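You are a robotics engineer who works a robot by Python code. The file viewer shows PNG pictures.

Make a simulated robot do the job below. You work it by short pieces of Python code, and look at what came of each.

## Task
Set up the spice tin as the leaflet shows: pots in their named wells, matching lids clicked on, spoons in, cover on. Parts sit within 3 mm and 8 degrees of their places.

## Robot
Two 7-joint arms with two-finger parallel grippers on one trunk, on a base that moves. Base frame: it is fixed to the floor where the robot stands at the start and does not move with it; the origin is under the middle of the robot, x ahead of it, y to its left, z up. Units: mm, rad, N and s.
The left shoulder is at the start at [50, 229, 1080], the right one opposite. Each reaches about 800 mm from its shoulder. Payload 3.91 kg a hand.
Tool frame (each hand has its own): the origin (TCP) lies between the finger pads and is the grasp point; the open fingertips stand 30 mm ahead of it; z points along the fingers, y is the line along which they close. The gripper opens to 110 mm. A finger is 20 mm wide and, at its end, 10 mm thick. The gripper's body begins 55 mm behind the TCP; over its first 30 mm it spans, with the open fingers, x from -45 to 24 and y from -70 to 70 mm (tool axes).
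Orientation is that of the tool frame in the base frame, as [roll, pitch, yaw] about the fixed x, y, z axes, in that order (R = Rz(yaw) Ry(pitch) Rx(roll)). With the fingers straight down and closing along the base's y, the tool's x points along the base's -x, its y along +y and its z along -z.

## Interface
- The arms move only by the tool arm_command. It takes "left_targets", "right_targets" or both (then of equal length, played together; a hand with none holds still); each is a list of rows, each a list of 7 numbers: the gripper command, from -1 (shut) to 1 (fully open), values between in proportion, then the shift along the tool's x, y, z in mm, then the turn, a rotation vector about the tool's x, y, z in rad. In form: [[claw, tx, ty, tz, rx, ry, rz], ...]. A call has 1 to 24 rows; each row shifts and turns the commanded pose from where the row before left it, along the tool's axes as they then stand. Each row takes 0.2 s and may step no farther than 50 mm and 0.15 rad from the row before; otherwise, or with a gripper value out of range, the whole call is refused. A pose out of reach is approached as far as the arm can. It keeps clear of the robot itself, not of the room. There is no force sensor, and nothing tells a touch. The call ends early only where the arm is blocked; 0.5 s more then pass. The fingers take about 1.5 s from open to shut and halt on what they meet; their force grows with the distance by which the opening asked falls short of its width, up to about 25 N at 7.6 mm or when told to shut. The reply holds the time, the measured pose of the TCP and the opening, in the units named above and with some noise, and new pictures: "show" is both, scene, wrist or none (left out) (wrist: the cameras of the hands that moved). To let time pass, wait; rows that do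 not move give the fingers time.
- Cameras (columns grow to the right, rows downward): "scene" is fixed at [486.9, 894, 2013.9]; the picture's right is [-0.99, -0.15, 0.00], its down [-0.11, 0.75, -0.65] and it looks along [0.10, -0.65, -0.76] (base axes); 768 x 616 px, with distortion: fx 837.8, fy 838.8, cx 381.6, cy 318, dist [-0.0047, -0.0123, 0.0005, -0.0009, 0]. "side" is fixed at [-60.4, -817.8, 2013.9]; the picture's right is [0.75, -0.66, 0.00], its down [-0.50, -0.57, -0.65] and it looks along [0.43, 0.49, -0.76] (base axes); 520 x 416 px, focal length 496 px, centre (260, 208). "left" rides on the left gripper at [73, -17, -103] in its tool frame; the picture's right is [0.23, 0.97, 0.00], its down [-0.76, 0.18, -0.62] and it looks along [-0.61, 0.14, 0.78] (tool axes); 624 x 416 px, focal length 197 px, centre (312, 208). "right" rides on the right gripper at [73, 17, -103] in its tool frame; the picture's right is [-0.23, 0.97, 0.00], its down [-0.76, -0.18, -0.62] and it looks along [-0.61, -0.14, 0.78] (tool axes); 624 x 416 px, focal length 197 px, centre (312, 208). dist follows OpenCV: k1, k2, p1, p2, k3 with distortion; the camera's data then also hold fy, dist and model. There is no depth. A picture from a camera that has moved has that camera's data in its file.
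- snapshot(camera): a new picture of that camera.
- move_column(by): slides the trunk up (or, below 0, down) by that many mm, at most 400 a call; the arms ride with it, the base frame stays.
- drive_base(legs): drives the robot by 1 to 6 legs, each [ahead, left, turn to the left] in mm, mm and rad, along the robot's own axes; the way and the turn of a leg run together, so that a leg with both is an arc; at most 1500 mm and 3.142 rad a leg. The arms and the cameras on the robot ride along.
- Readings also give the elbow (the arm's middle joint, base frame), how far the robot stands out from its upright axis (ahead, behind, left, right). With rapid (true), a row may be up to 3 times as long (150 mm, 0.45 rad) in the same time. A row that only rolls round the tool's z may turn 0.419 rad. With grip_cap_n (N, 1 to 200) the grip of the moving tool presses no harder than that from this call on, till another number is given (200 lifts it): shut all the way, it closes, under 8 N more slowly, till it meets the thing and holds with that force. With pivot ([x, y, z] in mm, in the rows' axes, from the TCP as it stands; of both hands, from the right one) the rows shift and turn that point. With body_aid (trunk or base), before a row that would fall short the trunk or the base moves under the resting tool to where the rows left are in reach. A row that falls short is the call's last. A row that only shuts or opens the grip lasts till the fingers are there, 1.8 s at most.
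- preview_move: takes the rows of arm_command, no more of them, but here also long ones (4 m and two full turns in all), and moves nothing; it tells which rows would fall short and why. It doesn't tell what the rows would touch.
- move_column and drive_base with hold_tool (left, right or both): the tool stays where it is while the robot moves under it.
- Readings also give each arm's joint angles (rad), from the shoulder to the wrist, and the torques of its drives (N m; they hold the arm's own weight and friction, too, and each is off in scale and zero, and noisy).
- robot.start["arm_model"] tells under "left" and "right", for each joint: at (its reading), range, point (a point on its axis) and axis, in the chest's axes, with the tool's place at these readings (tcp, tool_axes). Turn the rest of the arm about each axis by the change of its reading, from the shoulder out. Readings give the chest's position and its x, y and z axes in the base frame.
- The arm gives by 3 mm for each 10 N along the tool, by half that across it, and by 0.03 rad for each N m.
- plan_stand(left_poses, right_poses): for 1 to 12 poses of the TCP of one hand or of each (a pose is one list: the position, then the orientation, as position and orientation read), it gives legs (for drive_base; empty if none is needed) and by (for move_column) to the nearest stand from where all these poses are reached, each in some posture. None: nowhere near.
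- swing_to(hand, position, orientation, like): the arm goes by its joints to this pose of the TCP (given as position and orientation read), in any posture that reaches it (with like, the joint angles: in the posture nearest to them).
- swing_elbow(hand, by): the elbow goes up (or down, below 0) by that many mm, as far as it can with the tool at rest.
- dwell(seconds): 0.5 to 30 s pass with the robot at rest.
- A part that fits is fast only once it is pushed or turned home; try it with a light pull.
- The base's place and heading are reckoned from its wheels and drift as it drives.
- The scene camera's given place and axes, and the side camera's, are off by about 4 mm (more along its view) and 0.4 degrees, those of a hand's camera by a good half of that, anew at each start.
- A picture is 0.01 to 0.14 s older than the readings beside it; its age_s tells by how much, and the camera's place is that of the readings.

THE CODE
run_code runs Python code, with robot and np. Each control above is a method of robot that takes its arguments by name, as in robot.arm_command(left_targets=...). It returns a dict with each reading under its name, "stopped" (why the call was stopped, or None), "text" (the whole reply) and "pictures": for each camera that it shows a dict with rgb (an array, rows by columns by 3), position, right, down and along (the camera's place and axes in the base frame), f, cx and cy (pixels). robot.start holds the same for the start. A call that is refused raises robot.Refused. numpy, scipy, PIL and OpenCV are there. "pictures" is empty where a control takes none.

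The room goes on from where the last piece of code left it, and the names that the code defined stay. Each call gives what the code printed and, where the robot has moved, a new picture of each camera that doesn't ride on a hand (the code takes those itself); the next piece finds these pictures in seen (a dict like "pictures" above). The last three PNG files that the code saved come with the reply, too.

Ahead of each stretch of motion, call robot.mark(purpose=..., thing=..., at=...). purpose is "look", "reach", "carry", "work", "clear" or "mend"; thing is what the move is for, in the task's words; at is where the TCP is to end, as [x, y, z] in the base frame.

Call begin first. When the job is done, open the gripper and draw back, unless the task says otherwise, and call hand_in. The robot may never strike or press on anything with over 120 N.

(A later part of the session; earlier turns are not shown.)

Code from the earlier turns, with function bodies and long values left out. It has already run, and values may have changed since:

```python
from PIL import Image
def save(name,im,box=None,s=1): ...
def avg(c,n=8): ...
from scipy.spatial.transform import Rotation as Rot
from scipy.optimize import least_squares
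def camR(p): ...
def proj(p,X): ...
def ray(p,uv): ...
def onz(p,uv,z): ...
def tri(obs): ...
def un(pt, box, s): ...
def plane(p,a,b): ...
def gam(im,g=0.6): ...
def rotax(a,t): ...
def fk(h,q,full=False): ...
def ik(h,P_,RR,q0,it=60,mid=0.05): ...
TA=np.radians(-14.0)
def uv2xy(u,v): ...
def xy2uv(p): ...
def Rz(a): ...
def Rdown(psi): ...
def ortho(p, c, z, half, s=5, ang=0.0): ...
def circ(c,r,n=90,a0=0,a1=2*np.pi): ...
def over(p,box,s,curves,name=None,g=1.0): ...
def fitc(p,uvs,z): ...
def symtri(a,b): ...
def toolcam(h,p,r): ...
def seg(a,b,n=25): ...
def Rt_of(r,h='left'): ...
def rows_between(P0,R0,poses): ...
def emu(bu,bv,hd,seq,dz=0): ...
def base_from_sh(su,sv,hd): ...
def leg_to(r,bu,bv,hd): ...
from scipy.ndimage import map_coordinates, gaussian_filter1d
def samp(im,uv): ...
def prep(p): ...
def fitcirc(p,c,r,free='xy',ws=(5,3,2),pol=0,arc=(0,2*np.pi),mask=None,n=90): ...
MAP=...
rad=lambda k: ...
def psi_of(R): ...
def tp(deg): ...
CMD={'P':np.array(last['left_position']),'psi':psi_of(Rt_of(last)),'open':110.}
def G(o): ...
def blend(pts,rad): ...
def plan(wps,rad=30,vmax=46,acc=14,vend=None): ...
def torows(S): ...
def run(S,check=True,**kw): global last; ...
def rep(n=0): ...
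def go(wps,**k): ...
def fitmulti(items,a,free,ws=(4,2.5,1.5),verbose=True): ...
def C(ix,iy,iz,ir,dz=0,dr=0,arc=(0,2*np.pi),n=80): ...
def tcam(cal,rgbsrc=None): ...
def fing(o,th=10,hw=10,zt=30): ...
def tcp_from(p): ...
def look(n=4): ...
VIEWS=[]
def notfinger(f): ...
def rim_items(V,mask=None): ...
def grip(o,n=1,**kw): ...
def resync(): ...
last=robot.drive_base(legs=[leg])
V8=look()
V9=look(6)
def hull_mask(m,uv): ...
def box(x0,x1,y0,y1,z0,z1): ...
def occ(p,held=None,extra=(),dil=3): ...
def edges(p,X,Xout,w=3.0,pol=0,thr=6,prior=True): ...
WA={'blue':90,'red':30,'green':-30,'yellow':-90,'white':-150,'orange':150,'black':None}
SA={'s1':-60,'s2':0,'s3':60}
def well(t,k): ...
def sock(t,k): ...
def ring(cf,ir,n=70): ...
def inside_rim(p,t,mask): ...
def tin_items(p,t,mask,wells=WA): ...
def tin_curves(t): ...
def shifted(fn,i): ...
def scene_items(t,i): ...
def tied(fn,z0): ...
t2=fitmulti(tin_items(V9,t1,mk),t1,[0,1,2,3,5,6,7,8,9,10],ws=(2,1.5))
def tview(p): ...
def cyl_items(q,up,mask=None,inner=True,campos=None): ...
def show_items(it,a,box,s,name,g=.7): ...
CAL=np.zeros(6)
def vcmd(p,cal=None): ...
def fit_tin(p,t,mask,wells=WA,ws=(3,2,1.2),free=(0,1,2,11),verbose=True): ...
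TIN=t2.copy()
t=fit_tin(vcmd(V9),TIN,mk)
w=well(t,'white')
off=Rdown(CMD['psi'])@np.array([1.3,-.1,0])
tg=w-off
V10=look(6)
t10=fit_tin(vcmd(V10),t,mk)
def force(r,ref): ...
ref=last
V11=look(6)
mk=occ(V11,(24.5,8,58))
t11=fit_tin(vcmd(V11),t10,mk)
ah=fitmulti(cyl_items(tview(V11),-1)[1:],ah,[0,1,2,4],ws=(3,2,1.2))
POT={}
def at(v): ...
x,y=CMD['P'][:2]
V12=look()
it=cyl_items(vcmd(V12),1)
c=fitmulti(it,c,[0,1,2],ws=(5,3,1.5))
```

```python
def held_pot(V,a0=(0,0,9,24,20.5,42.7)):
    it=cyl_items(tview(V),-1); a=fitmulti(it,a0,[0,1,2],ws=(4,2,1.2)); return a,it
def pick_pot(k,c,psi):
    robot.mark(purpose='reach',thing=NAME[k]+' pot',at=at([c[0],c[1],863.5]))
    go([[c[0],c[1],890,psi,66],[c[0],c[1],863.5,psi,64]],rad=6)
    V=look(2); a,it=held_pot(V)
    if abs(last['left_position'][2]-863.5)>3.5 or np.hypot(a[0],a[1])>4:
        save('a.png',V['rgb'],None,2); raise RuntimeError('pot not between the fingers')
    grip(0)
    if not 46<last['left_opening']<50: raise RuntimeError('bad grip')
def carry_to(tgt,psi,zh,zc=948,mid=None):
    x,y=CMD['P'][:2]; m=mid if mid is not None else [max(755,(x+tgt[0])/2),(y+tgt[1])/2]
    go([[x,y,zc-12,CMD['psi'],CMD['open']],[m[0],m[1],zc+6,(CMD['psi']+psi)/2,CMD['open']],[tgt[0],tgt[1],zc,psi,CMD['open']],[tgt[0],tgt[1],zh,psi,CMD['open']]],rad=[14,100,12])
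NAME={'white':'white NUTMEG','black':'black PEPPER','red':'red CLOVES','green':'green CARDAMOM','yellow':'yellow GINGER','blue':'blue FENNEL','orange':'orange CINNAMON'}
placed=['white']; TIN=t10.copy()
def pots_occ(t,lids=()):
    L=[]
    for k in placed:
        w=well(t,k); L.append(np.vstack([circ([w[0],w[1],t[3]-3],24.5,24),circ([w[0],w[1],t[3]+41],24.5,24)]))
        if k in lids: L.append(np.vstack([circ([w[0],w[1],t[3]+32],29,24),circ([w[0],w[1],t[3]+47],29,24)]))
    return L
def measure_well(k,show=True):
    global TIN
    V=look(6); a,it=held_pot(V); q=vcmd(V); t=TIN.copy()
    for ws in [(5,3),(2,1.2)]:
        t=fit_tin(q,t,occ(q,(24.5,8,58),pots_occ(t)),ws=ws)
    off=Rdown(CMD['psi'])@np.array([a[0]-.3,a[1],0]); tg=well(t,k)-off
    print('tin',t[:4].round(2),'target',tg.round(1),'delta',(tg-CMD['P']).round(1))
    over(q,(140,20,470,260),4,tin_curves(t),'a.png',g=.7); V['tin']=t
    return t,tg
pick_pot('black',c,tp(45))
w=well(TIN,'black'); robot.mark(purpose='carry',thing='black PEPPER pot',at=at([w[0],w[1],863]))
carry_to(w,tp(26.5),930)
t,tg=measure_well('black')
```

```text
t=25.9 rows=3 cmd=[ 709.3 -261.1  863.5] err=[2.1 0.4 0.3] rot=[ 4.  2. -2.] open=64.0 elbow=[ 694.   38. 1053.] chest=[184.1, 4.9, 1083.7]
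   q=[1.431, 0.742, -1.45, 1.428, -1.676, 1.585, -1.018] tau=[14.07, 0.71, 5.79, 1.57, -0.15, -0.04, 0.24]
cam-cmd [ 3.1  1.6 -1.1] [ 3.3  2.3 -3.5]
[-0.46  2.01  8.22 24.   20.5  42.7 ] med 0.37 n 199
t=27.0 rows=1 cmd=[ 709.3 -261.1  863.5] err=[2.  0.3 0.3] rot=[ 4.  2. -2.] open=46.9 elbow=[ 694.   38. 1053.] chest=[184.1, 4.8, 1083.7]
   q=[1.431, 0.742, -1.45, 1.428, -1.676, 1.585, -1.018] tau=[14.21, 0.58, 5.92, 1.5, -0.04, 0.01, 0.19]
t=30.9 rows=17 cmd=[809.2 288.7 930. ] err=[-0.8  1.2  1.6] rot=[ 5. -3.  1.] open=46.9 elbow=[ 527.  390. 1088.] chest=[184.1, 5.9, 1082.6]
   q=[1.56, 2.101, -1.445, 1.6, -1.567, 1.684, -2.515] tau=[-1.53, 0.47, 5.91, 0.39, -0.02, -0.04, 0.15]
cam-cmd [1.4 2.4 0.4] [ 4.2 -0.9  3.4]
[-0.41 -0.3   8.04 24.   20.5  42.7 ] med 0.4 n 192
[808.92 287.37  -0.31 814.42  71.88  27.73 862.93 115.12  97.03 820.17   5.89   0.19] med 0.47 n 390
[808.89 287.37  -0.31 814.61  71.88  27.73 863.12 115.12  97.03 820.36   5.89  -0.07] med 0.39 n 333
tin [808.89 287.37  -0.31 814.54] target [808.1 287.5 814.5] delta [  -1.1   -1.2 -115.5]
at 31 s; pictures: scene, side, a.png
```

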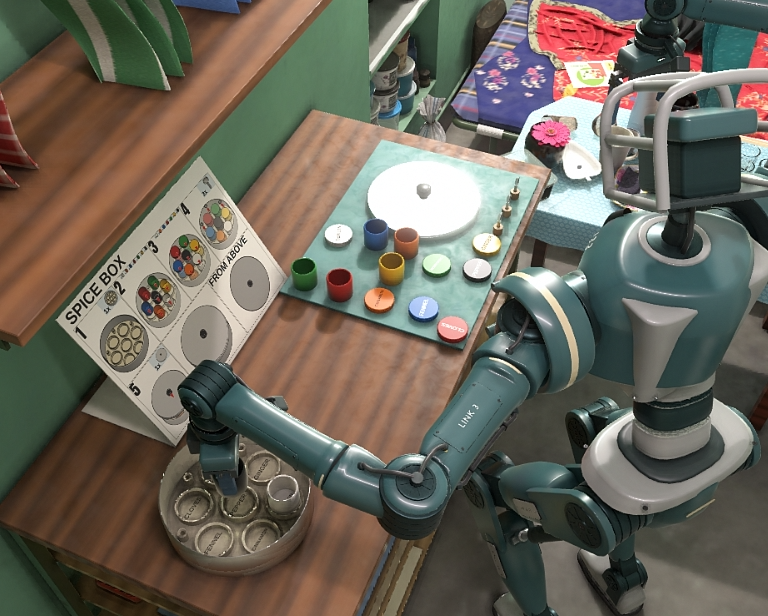

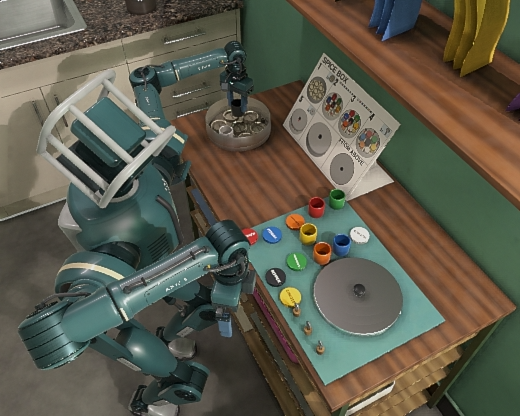

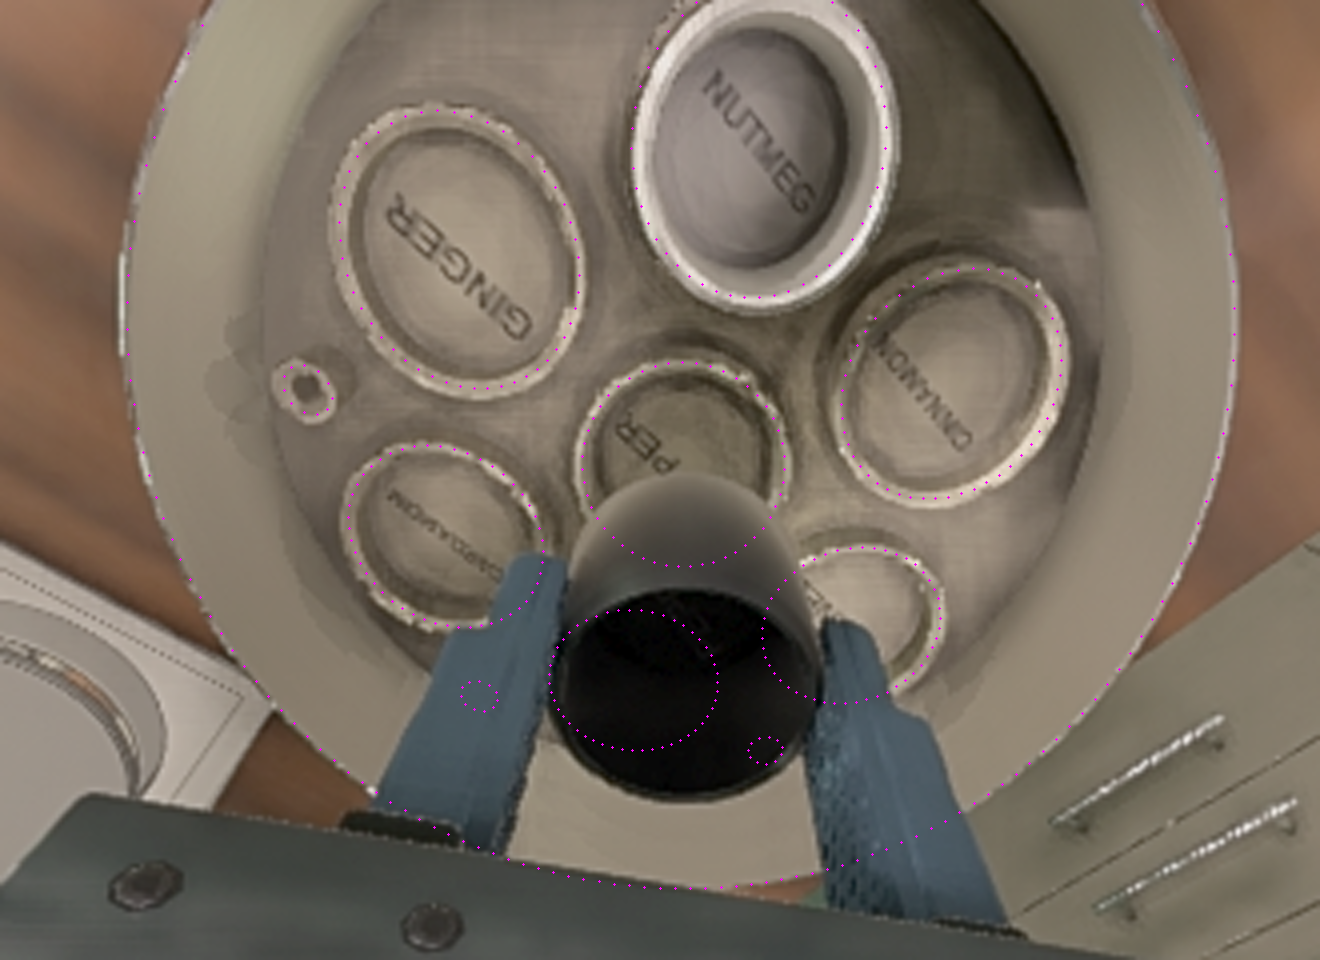

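```python
def pcam(p,d):
    """camera p moved by d (3 shift, 3 rotation about the camera's place)"""
    q=dict(p); R=Rot.from_rotvec(d[3:6]).as_matrix(); q['position']=p['position']+d[:3]
    for k in ['right','down','along']: q[k]=R@p[k]
    return q
def bundle(views,t,masks,free_shape=(5,6,7,8,9,10),ws=(2,1.2,1.0)):
    t=t.copy(); D=np.zeros((len(views),6)); fs=list(free_shape)
    for w in ws:
        E=[]
        for p,d,m in zip(views,D,masks):
            q=pcam(p,d); e=[]
            for _,fn,pol,mk_ in tin_items(q,t,m):
                X,Xo=fn(t); f,nn,st,ok=edges(q,X,Xo,w,pol); e.append((fn,f,nn,ok&mk_(f)))
            E.append(e)
        def res(v):
            tt=t.copy(); tt[fs]=v[:len(fs)]; DD=v[len(fs):].reshape(-1,6); out=[]
            for p,d,e in zip(views,DD,E):
                q=pcam(p,d); out+=[(((proj(q,fn(tt)[0])-f)*nn).sum(1))[ok] for fn,f,nn,ok in e]
                out.append(d[3:]/.02*.3)
            return np.concatenate(out)
        o=least_squares(res,np.r_[t[fs],D.ravel()],loss='cauchy',f_scale=.3,x_scale=np.r_[np.ones(len(fs)),np.tile([1,1,1,.005,.005,.005],len(views))])
        t[fs]=o.x[:len(fs)]; D=o.x[len(fs):].reshape(-1,6)
    print(t.round(2),np.median(np.abs(o.fun)).round(2)); print(np.c_[D[:,:3],D[:,3:]*1000].round(1)); return t,D
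V13=VIEWS[-1]
vs=[vcmd(V) for V in (V9,V10,V11,V13)]
ms=[occ(vs[0],(24.5,8,58)),occ(vs[1],(24.5,8,58)),occ(vs[2],(24.5,8,58)),occ(vs[3],(24.5,8,58),pots_occ(t))]
tb,D=bundle(vs,TIN,ms)
over(pcam(vs[3],D[3]),(140,0,470,260),4,tin_curves(tb),'b.png',g=.7)
```

```text
[809.21 288.74  -0.3  814.42  71.88  27.61 862.05 114.92  96.44 820.49   5.61] 0.21
[[ -0.2   0.4  -1.8  -3.1  -4.2   5.2]
 [ -0.7   0.6  -1.3  -3.2  -7.1  -0.5]
 [ -1.1  -0.7  -3.2  -1.  -14.8   6.1]
 [  3.1   0.2   0.    0.6  10.6   7.3]]
at 31 s; pictures: b.png
```

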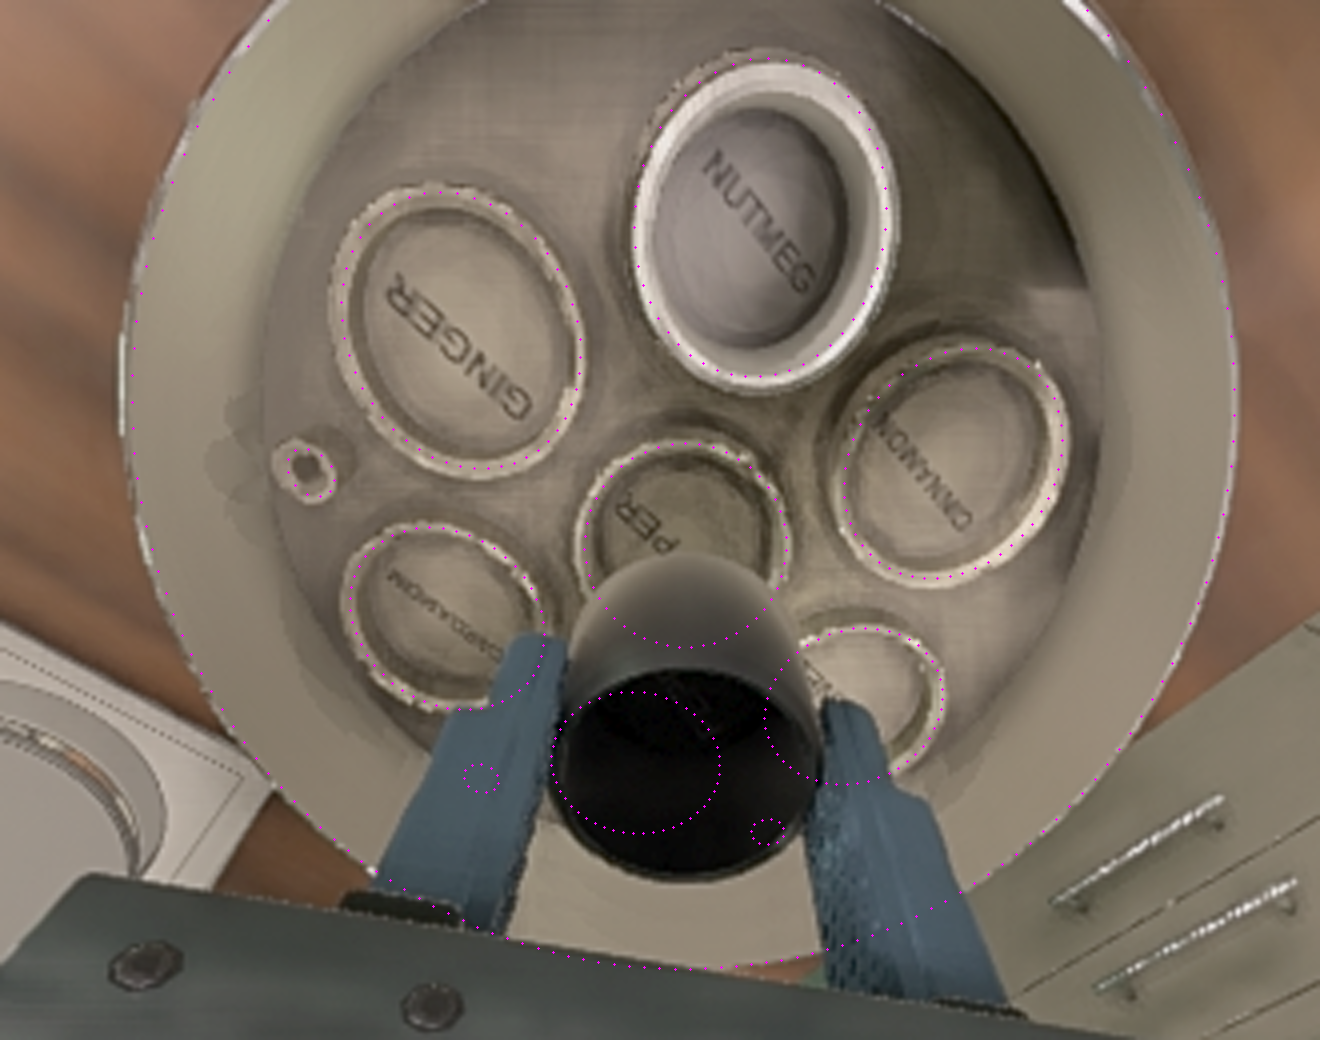

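```python
TIN[5:]=tb[5:]
def seat_pot(k,tg,psi,z=862.5):
    ref=last
    go([[tg[0],tg[1],876,psi,0],[tg[0],tg[1],z,psi,0]],rad=2,acc=8)
    F=force(last,ref); print('force',F)
    return F
go([[tg[0],tg[1],881,tp(26.5),0]])
t,tg=measure_well('black')
if np.linalg.norm((tg-CMD['P'])[:2])<4: seat_pot('black',tg,tp(26.5))
V=look(4); save('b.png',gam(V['rgb'],.7),(220,60,410,240),6)
```

```text
t=32.0 rows=4 cmd=[808.1 287.5 881. ] err=[0.2 0.4 2.1] rot=[ 5. -3.  2.] open=46.9 elbow=[ 527.  387. 1083.] chest=[183.8, 5.9, 1081.2]
   q=[1.567, 2.108, -1.595, 1.614, -1.576, 1.541, -2.508] tau=[-1.53, 0.48, 6.24, 1.08, -0.07, 0.01, 0.18]
cam-cmd [0.9 2.  0.7] [ 3.2 -3.3  2.4]
[-0.54 -0.05  8.5  24.   20.5  42.7 ] med 0.35 n 180
[807.9  288.3   -0.31 814.42  71.88  27.61 862.05 114.92  96.44 820.49   5.61   1.36] med 0.65 n 384
[807.77 288.29  -0.31 815.78  71.88  27.61 863.41 114.92  96.44 821.85   5.61  -0.14] med 0.47 n 314
tin [807.77 288.29  -0.31 815.64] target [806.9 288.2 815.6] delta [ -1.2   0.6 -65.4]
t=33.0 rows=3 cmd=[806.9 288.2 862.5] err=[-0.1  0.5  1.1] rot=[ 5. -3.  2.] open=46.9 elbow=[ 526.  392. 1079.] chest=[183.8, 5.9, 1081.2]
   q=[1.564, 2.108, -1.651, 1.614, -1.576, 1.484, -2.508] tau=[-1.74, 0.18, 5.85, 0.62, -0.14, -0.05, 0.22]
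force [-0.51 -1.52  1.56  0.18 -0.08]
cam-cmd [0.6 0.7 0.6] [2.2 0.2 2.4]
at 33 s; pictures: scene, side, a.png, b.png
```

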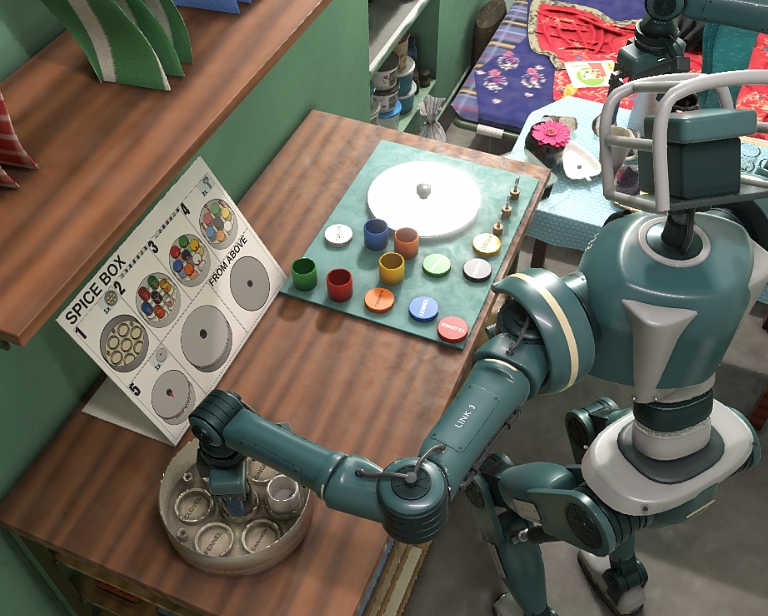

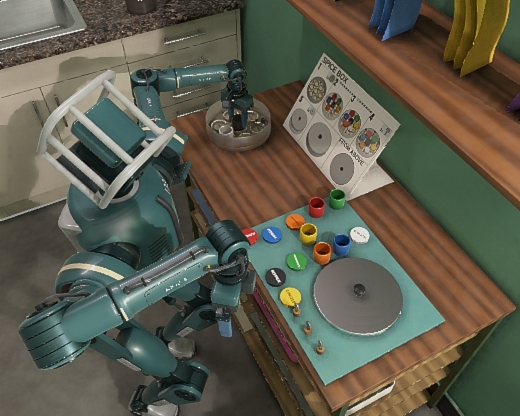

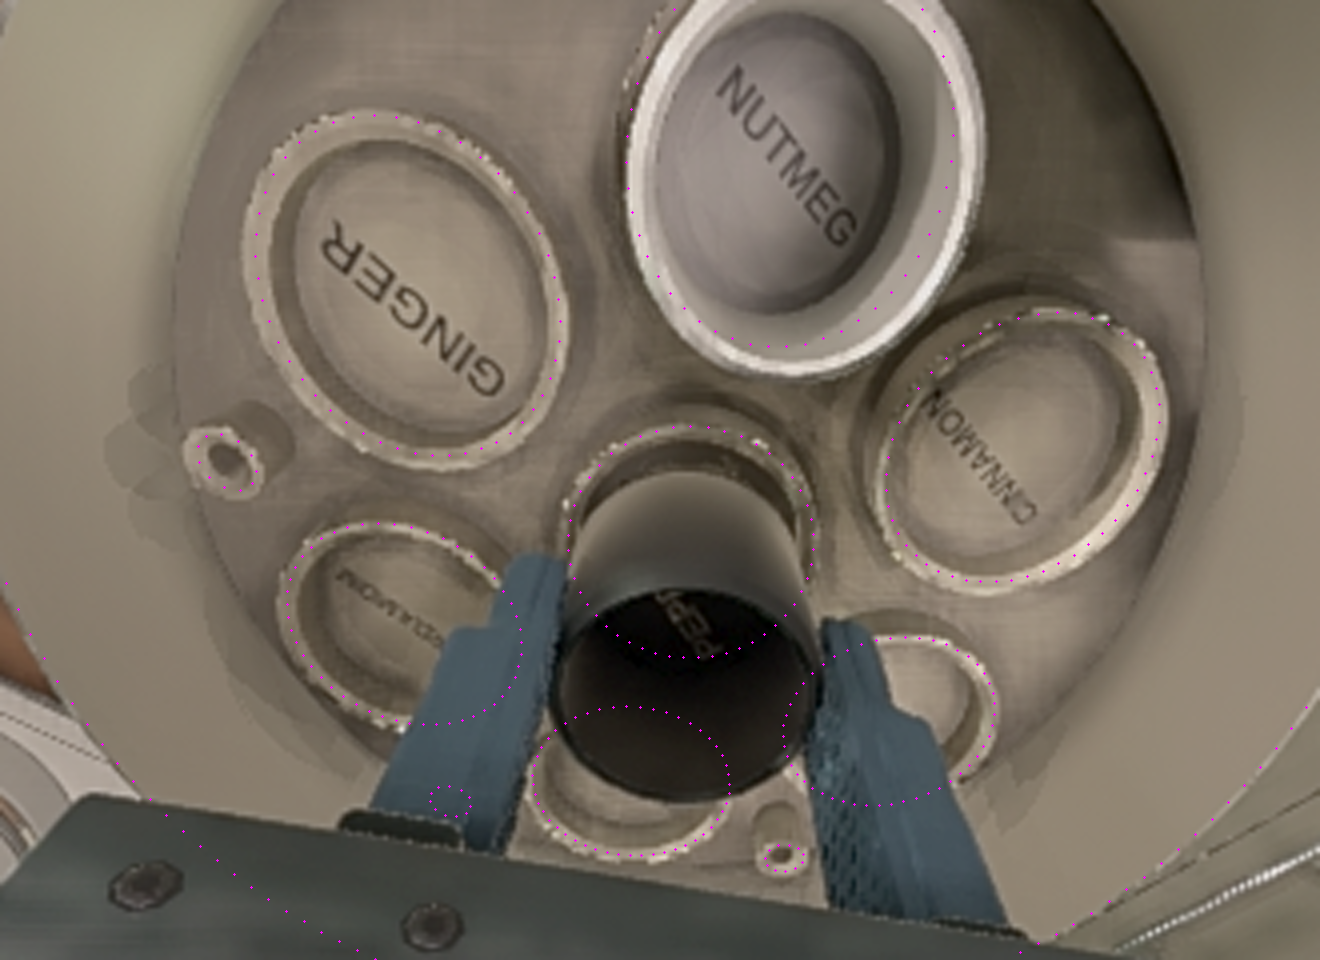

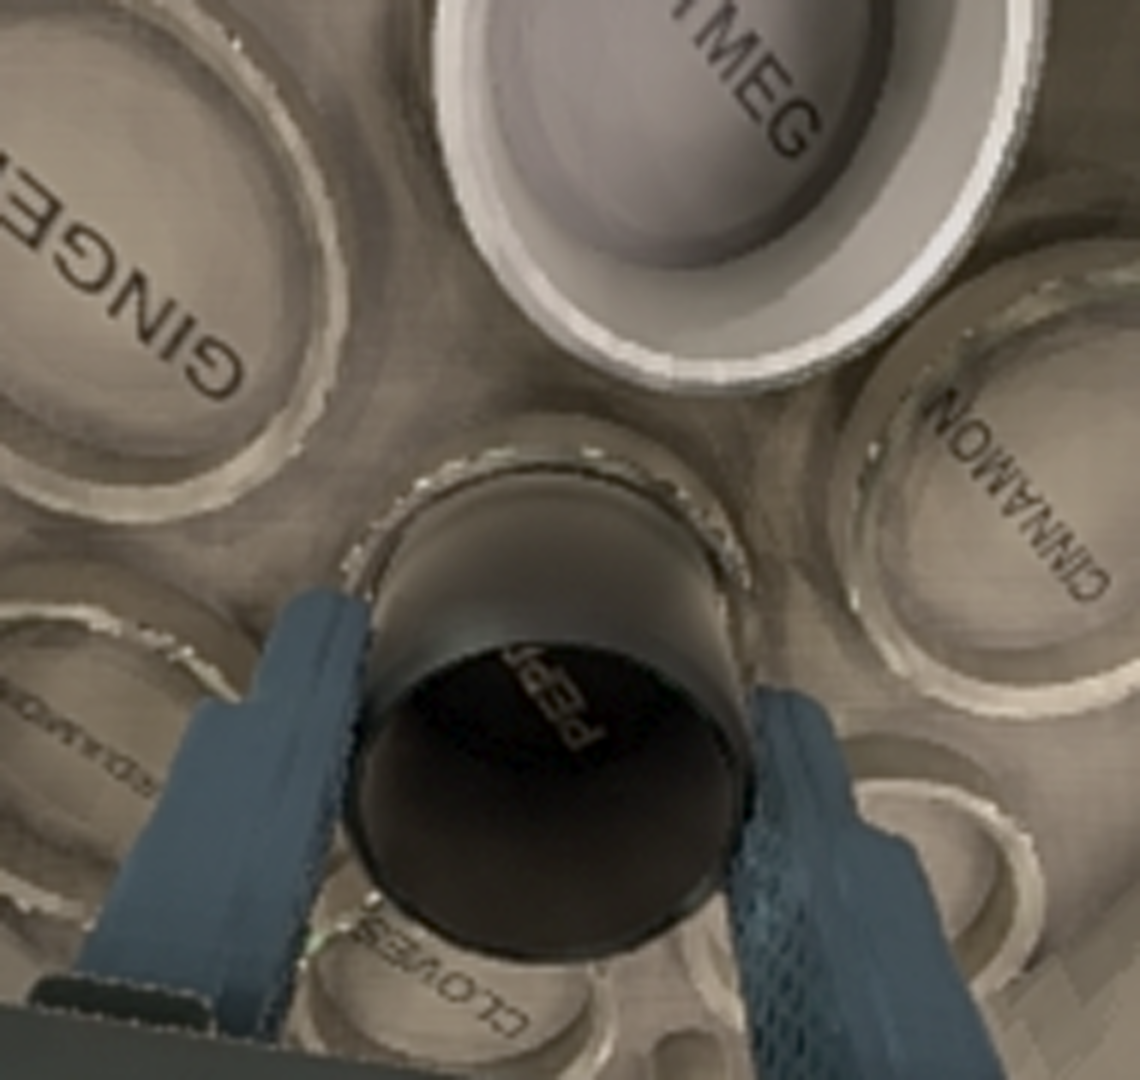

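```python
def to_mat(c,psi,zh,o,zc=935,mid=None):
    x,y=CMD['P'][:2]; m=mid if mid is not None else [max(755,(x+c[0])/2),(y+c[1])/2]
    go([[x,y,zc-10,CMD['psi'],CMD['open']],[m[0],m[1],zc+8,(CMD['psi']+psi)/2,o],[c[0],c[1],max(zh+18,zc-10),psi,o],[c[0],c[1],zh,psi,o]],rad=[14,100,10])
def pot_cycle(prev,k,psi,pick_psi=None):
    pick_psi=psi if pick_psi is None else pick_psi
    robot.mark(purpose='clear',thing=NAME[prev]+' pot',at=at([*CMD['P'][:2],925])); grip(59); placed.append(prev)
    c=POT[k]+np.array([2,-1,0,0,0,0]); robot.mark(purpose='reach',thing=NAME[k]+' pot',at=at([c[0],c[1],863.5]))
    to_mat(c,pick_psi,900,68)
    V=look(); it=cyl_items(vcmd(V),1); c2=fitmulti(it,c,[0,1],ws=(7,4)); c2=fitmulti(it,c2,[0,1,2],ws=(3,1.5))
    show_items(it,c2,(150,0,490,250),3,'c.png')
    if np.linalg.norm(c2[:3]-c[:3])>7: raise RuntimeError('pot not where expected')
    pick_pot(k,c2,pick_psi)
    w=well(TIN,k); robot.mark(purpose='carry',thing=NAME[k]+' pot',at=at([w[0],w[1],862]))
    carry_to(w-[.5,0,0],psi,882)
    t,tg=measure_well(k)
    if np.linalg.norm((tg-CMD['P'])[:2])>5: raise RuntimeError('well not where expected')
    seat_pot(k,tg,psi,861.7)
    V=look(4); save('b.png',gam(V['rgb'],.7),(220,60,410,240),5)
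pot_cycle('black','red',tp(26.5))
```

```text
t=33.5 rows=1 cmd=[806.9 288.2 862.5] err=[-0.1  0.6  1. ] rot=[ 5. -3.  2.] open=58.6 elbow=[ 526.  392. 1079.] chest=[183.8, 5.9, 1081.2]
   q=[1.564, 2.108, -1.651, 1.614, -1.576, 1.484, -2.508] tau=[-1.57, -0.04, 6.03, 0.76, -0.1, 0.07, 0.19]
t=37.2 rows=16 cmd=[ 729.  -186.3  900. ] err=[-0.1  1.4  0.1] rot=[ 5.  0. -6.] open=68.1 elbow=[ 704.  111. 1072.] chest=[183.2, 6.2, 1084.5]
   q=[1.492, 0.984, -1.445, 1.639, -1.609, 1.639, -1.37] tau=[11.91, 0.38, 6.24, 1.17, -0.14, -0.02, 0.2]
cam-cmd [ 2.1  0.8 -1.1] [ 4.5  3.5 -2.3]
[ 729.55 -183.97  856.     24.     20.5    42.7 ] med 0.56 n 210
[ 729.74 -183.94  855.43   24.     20.5    42.7 ] med 0.38 n 210
t=38.3 rows=3 cmd=[ 729.7 -183.9  863.5] err=[-0.8  2.3  1.2] rot=[ 5.  0. -6.] open=64.2 elbow=[ 703.  117. 1060.] chest=[183.2, 6.1, 1084.5]
   q=[1.426, 0.995, -1.466, 1.646, -1.649, 1.566, -1.374] tau=[12.09, 0.83, 6.14, 1.19, -0.06, 0.05, 0.18]
cam-cmd [1.  2.  0.8] [ 3.8  3.4 -3.4]
[-0.73 -1.11 10.61 24.   20.5  42.7 ] med 0.31 n 184
t=39.4 rows=1 cmd=[ 729.7 -183.9  863.5] err=[-0.8  2.2  1.3] rot=[ 5.  0. -6.] open=48.0 elbow=[ 703.  117. 1060.] chest=[183.2, 6.1, 1084.4]
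   q=[1.426, 0.995, -1.466, 1.646, -1.649, 1.566, -1.374] tau=[12.15, 0.87, 6.05, 1.19, -0.08, 0.0, 0.17]
t=43.2 rows=17 cmd=[878.8 304.5 882. ] err=[3.1 1.  1.8] rot=[ 5.  0. -6.] open=48.0 elbow=[ 585.  352. 1081.] chest=[183.3, 5.5, 1079.4]
   q=[1.546, 1.883, -1.578, 1.206, -1.557, 1.548, -2.698] tau=[0.38, 0.9, 5.68, 0.81, -0.08, 0.02, 0.23]
cam-cmd [4.1 1.9 1.4] [ 5.4  3.  -2.1]
[-0.33 -0.18  9.82 24.   20.5  42.7 ] med 0.37 n 192
[807.44 287.6   -0.28 814.42  71.88  27.61 862.05 114.92  96.44 820.49   5.61   0.43] med 0.52 n 345
[807.42 287.58  -0.28 814.85  71.88  27.61 862.48 114.92  96.44 820.92   5.61  -0.01] med 0.31 n 263
tin [807.42 287.58  -0.28 814.84] target [876.6 304.7 814.8] delta [ -2.2   0.1 -67.2]
t=44.2 rows=3 cmd=[876.6 304.7 861.7] err=[ 1.4 -0.4  1.9] rot=[ 3.  1. -6.] open=48.0 elbow=[ 582.  352. 1084.] chest=[183.2, 5.3, 1079.4]
   q=[1.534, 1.894, -1.642, 1.223, -1.524, 1.475, -2.695] tau=[-0.57, 2.29, 4.67, -0.29, -0.67, 0.17, 0.14]
force [ 2.38 -2.36  2.1   0.07 -0.03]
cam-cmd [1.3 1.1 0.5] [-0.6  2.  -5. ]
at 44 s; pictures: scene, side, c.png, a.png, b.png
```

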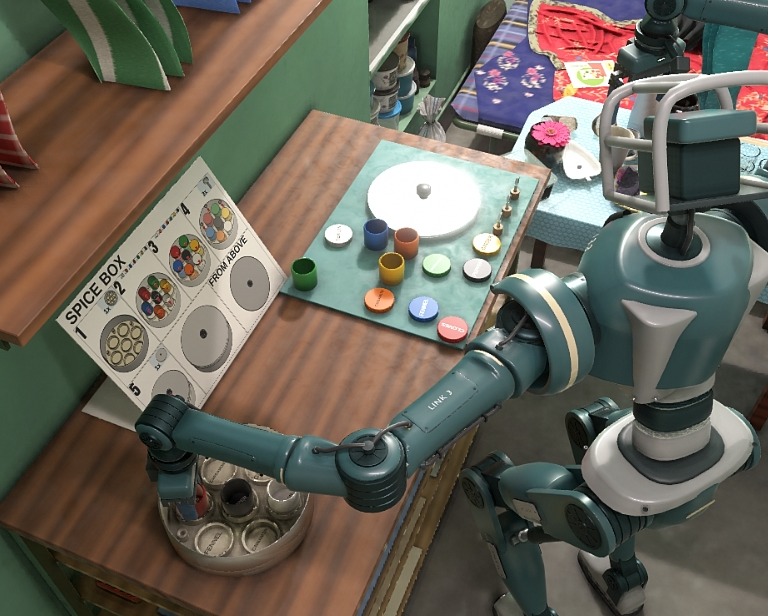

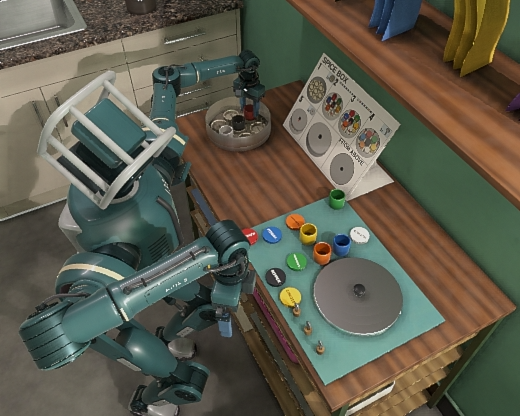

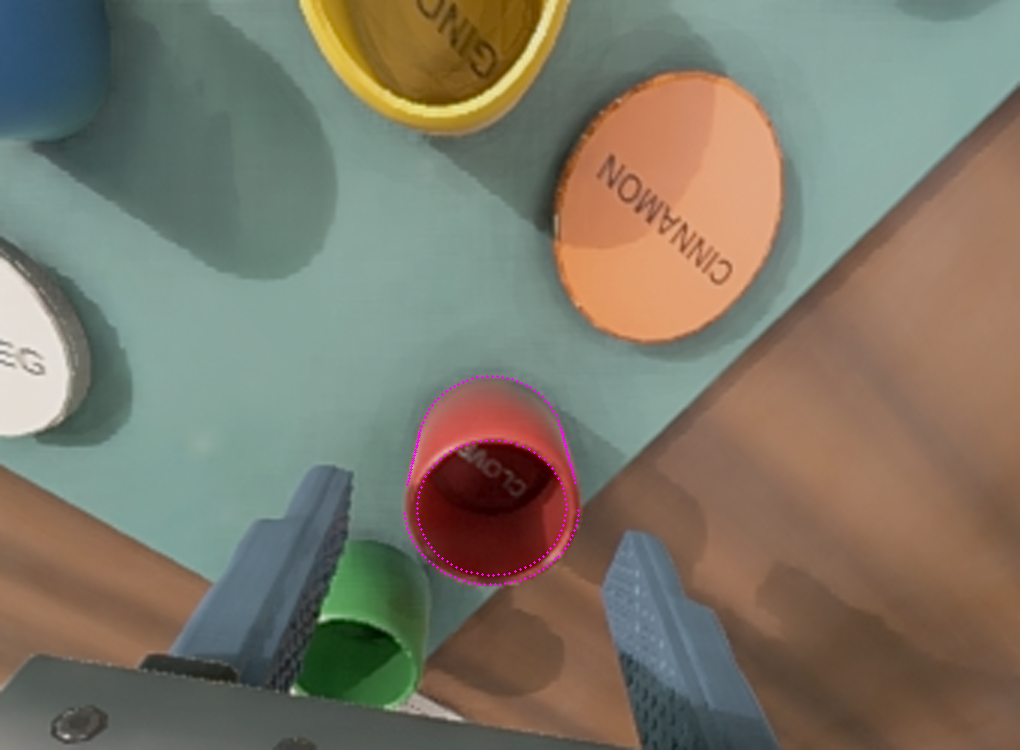

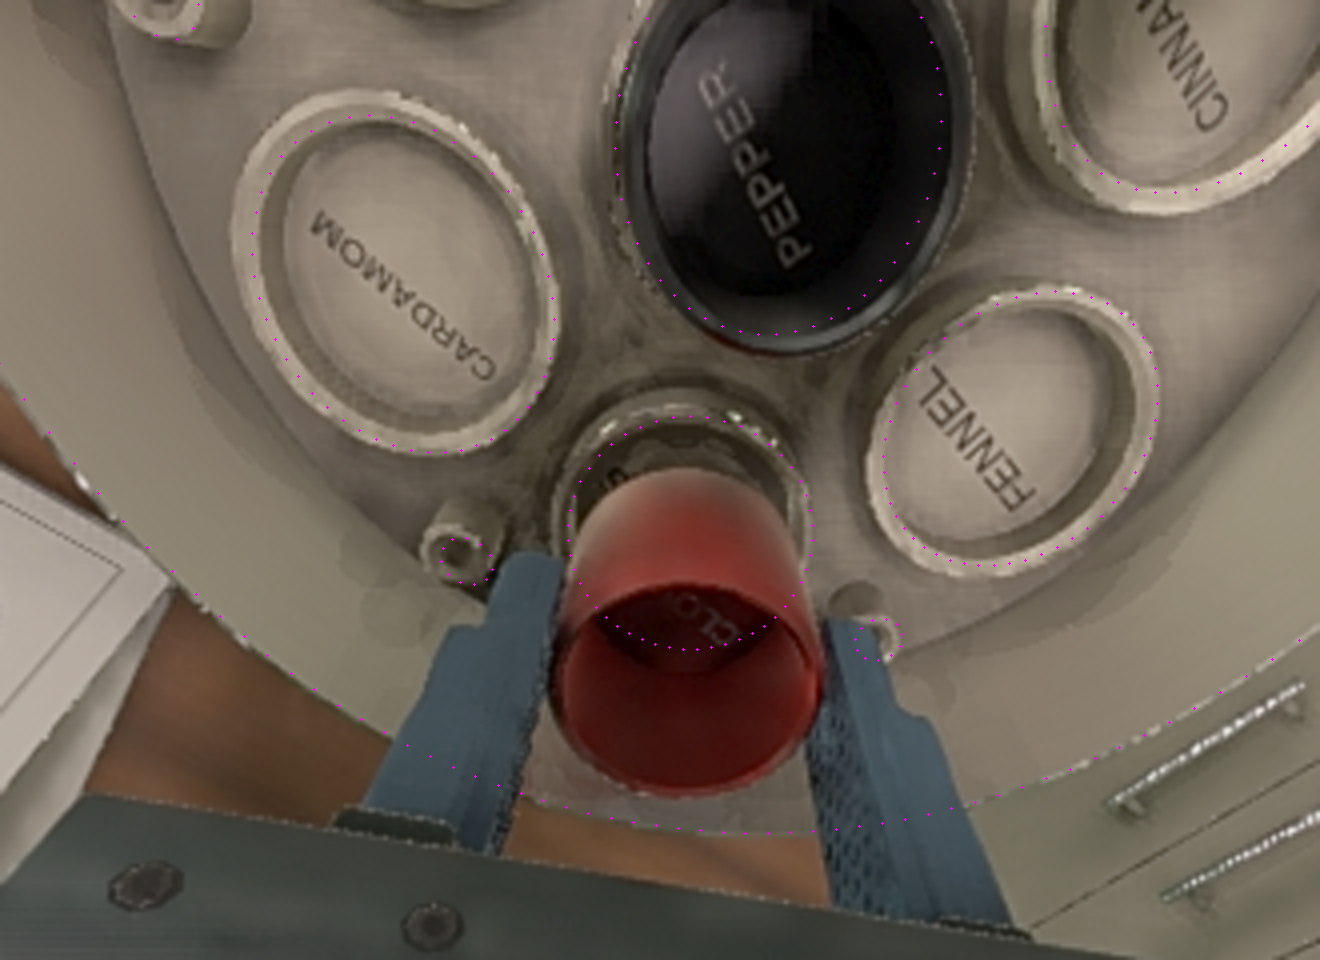

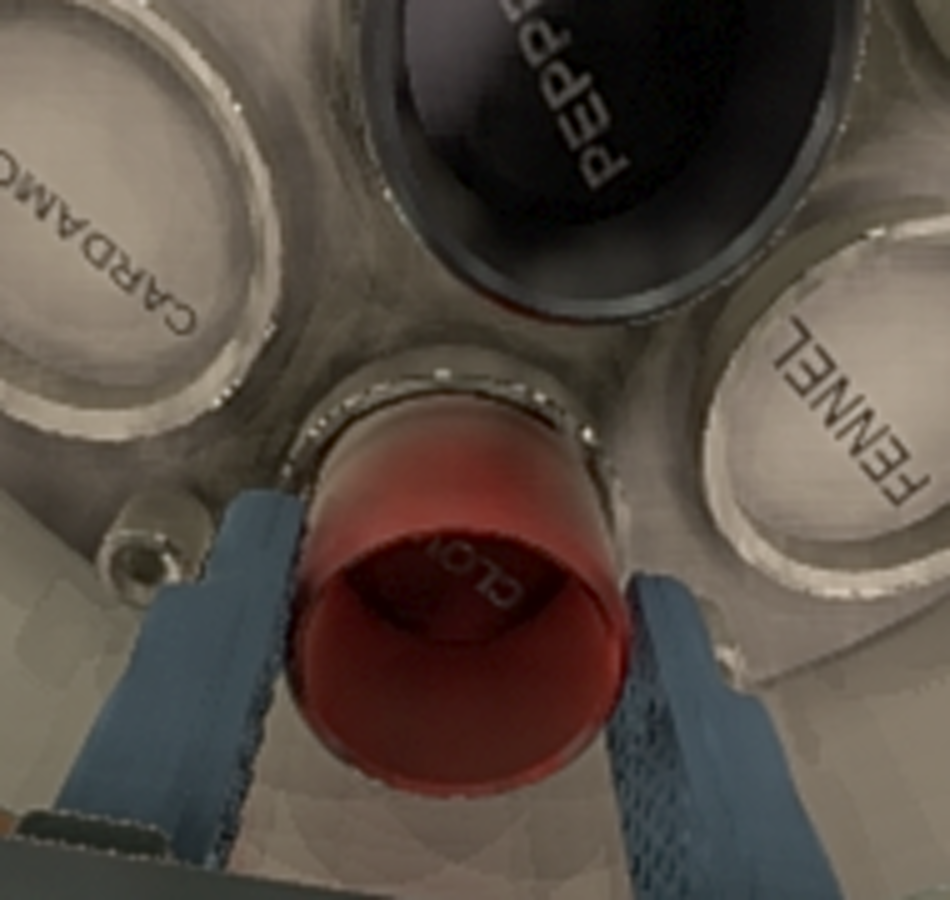

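```python
_edges2=edges
def edges(p,X,Xout,w=3.0,pol=0,thr=6,prior=True):
    if not (isinstance(pol,tuple) and pol[0]=='band'): return _edges2(p,X,Xout,w,pol,thr,prior)
    bw=pol[1]; im=prep(p); d=Xout-X; d/=np.linalg.norm(d,axis=1,keepdims=True)
    st_=.1; s=np.arange(-w-bw-1,w+bw+1.01,st_)
    uv=proj(p,(X[:,None]+d[:,None]*s[None,:,None]).reshape(-1,3)).reshape(len(X),-1,2)
    pr=np.log(np.clip(samp(im,uv).mean(2),5,200)); pr=gaussian_filter1d(pr,.8,axis=0,mode='nearest')
    g=gaussian_filter1d(pr,4,axis=1,order=1)/st_; k=int(round(bw/2/st_))
    m=np.roll(g,k,1)-np.roll(g,-k,1)
    mm=m*np.exp(-.5*(s/(1.2*w))**2); loc=np.zeros_like(m,bool); loc[:,1:-1]=(m[:,1:-1]>=m[:,:-2])&(m[:,1:-1]>m[:,2:])
    mm=np.where(loc&(np.abs(s)<=w),mm,0); i=mm.argmax(1); ar=np.arange(len(i)); st=m[ar,i]*(mm.max(1)>0)
    both=np.minimum(np.roll(g,k,1)[ar,i],-np.roll(g,-k,1)[ar,i])
    f=uv[ar,i]; u0=proj(p,X); t=np.gradient(u0,axis=0); n=np.stack([t[:,1],-t[:,0]],1); n/=np.linalg.norm(n,axis=1,keepdims=True)+1e-12; H,W=im.shape[:2]
    return f,n,st,(st>.12)&(both>.03)&(f[:,0]>4)&(f[:,0]<W-5)&(f[:,1]>4)&(f[:,1]<H-5)
BW=[4.0,4.0]
def tin_items(p,t,mask,wells=WA):
    mi=inside_rim(p,t,mask)
    it=[(p,ring(lambda t,k=k:well(t,k),5),('band',BW[0]),mi) for k in wells]
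    it+=[(p,ring(lambda t,k=k:sock(t,k),10,24),('band',BW[1]),mi) for k in SA]
    it+=[(p,ring(lambda t:np.array([t[0],t[1],t[6]]),7,120),(1,.8),mask)]
    return it
Vr=[V for V in VIEWS if 'tin' in V]; print([V['cmd'].round() for V in Vr])
t=TIN.copy(); t[:2]=[807,287.5]
q=vcmd(Vr[-1]); t=fit_tin(q,t,occ(q,(24.5,8,58),pots_occ(t)),ws=(4,2.5,1.5))
over(q,(140,20,470,260),4,tin_curves(t),'a.png',g=.7)
Image.fromarray(gam(ortho(q,well(t,'green'),t[3],45,12,TA),.7)).save('b.png')
q2=vcmd(Vr[1]); Image.fromarray(gam(ortho(q2,(well(t,'yellow')+sock(t,'s1'))/2,t[3],55,10,TA),.7)).save('c.png')
```

```text
[array([809., 289., 930.]), array([808., 288., 881.]), array([879., 305., 882.])]
[807.6  287.12  -0.3  814.42  71.88  27.61 862.05 114.92  96.44 820.49   5.61   0.11] med 0.24 n 274
at 44 s; pictures: a.png, b.png, c.png
```

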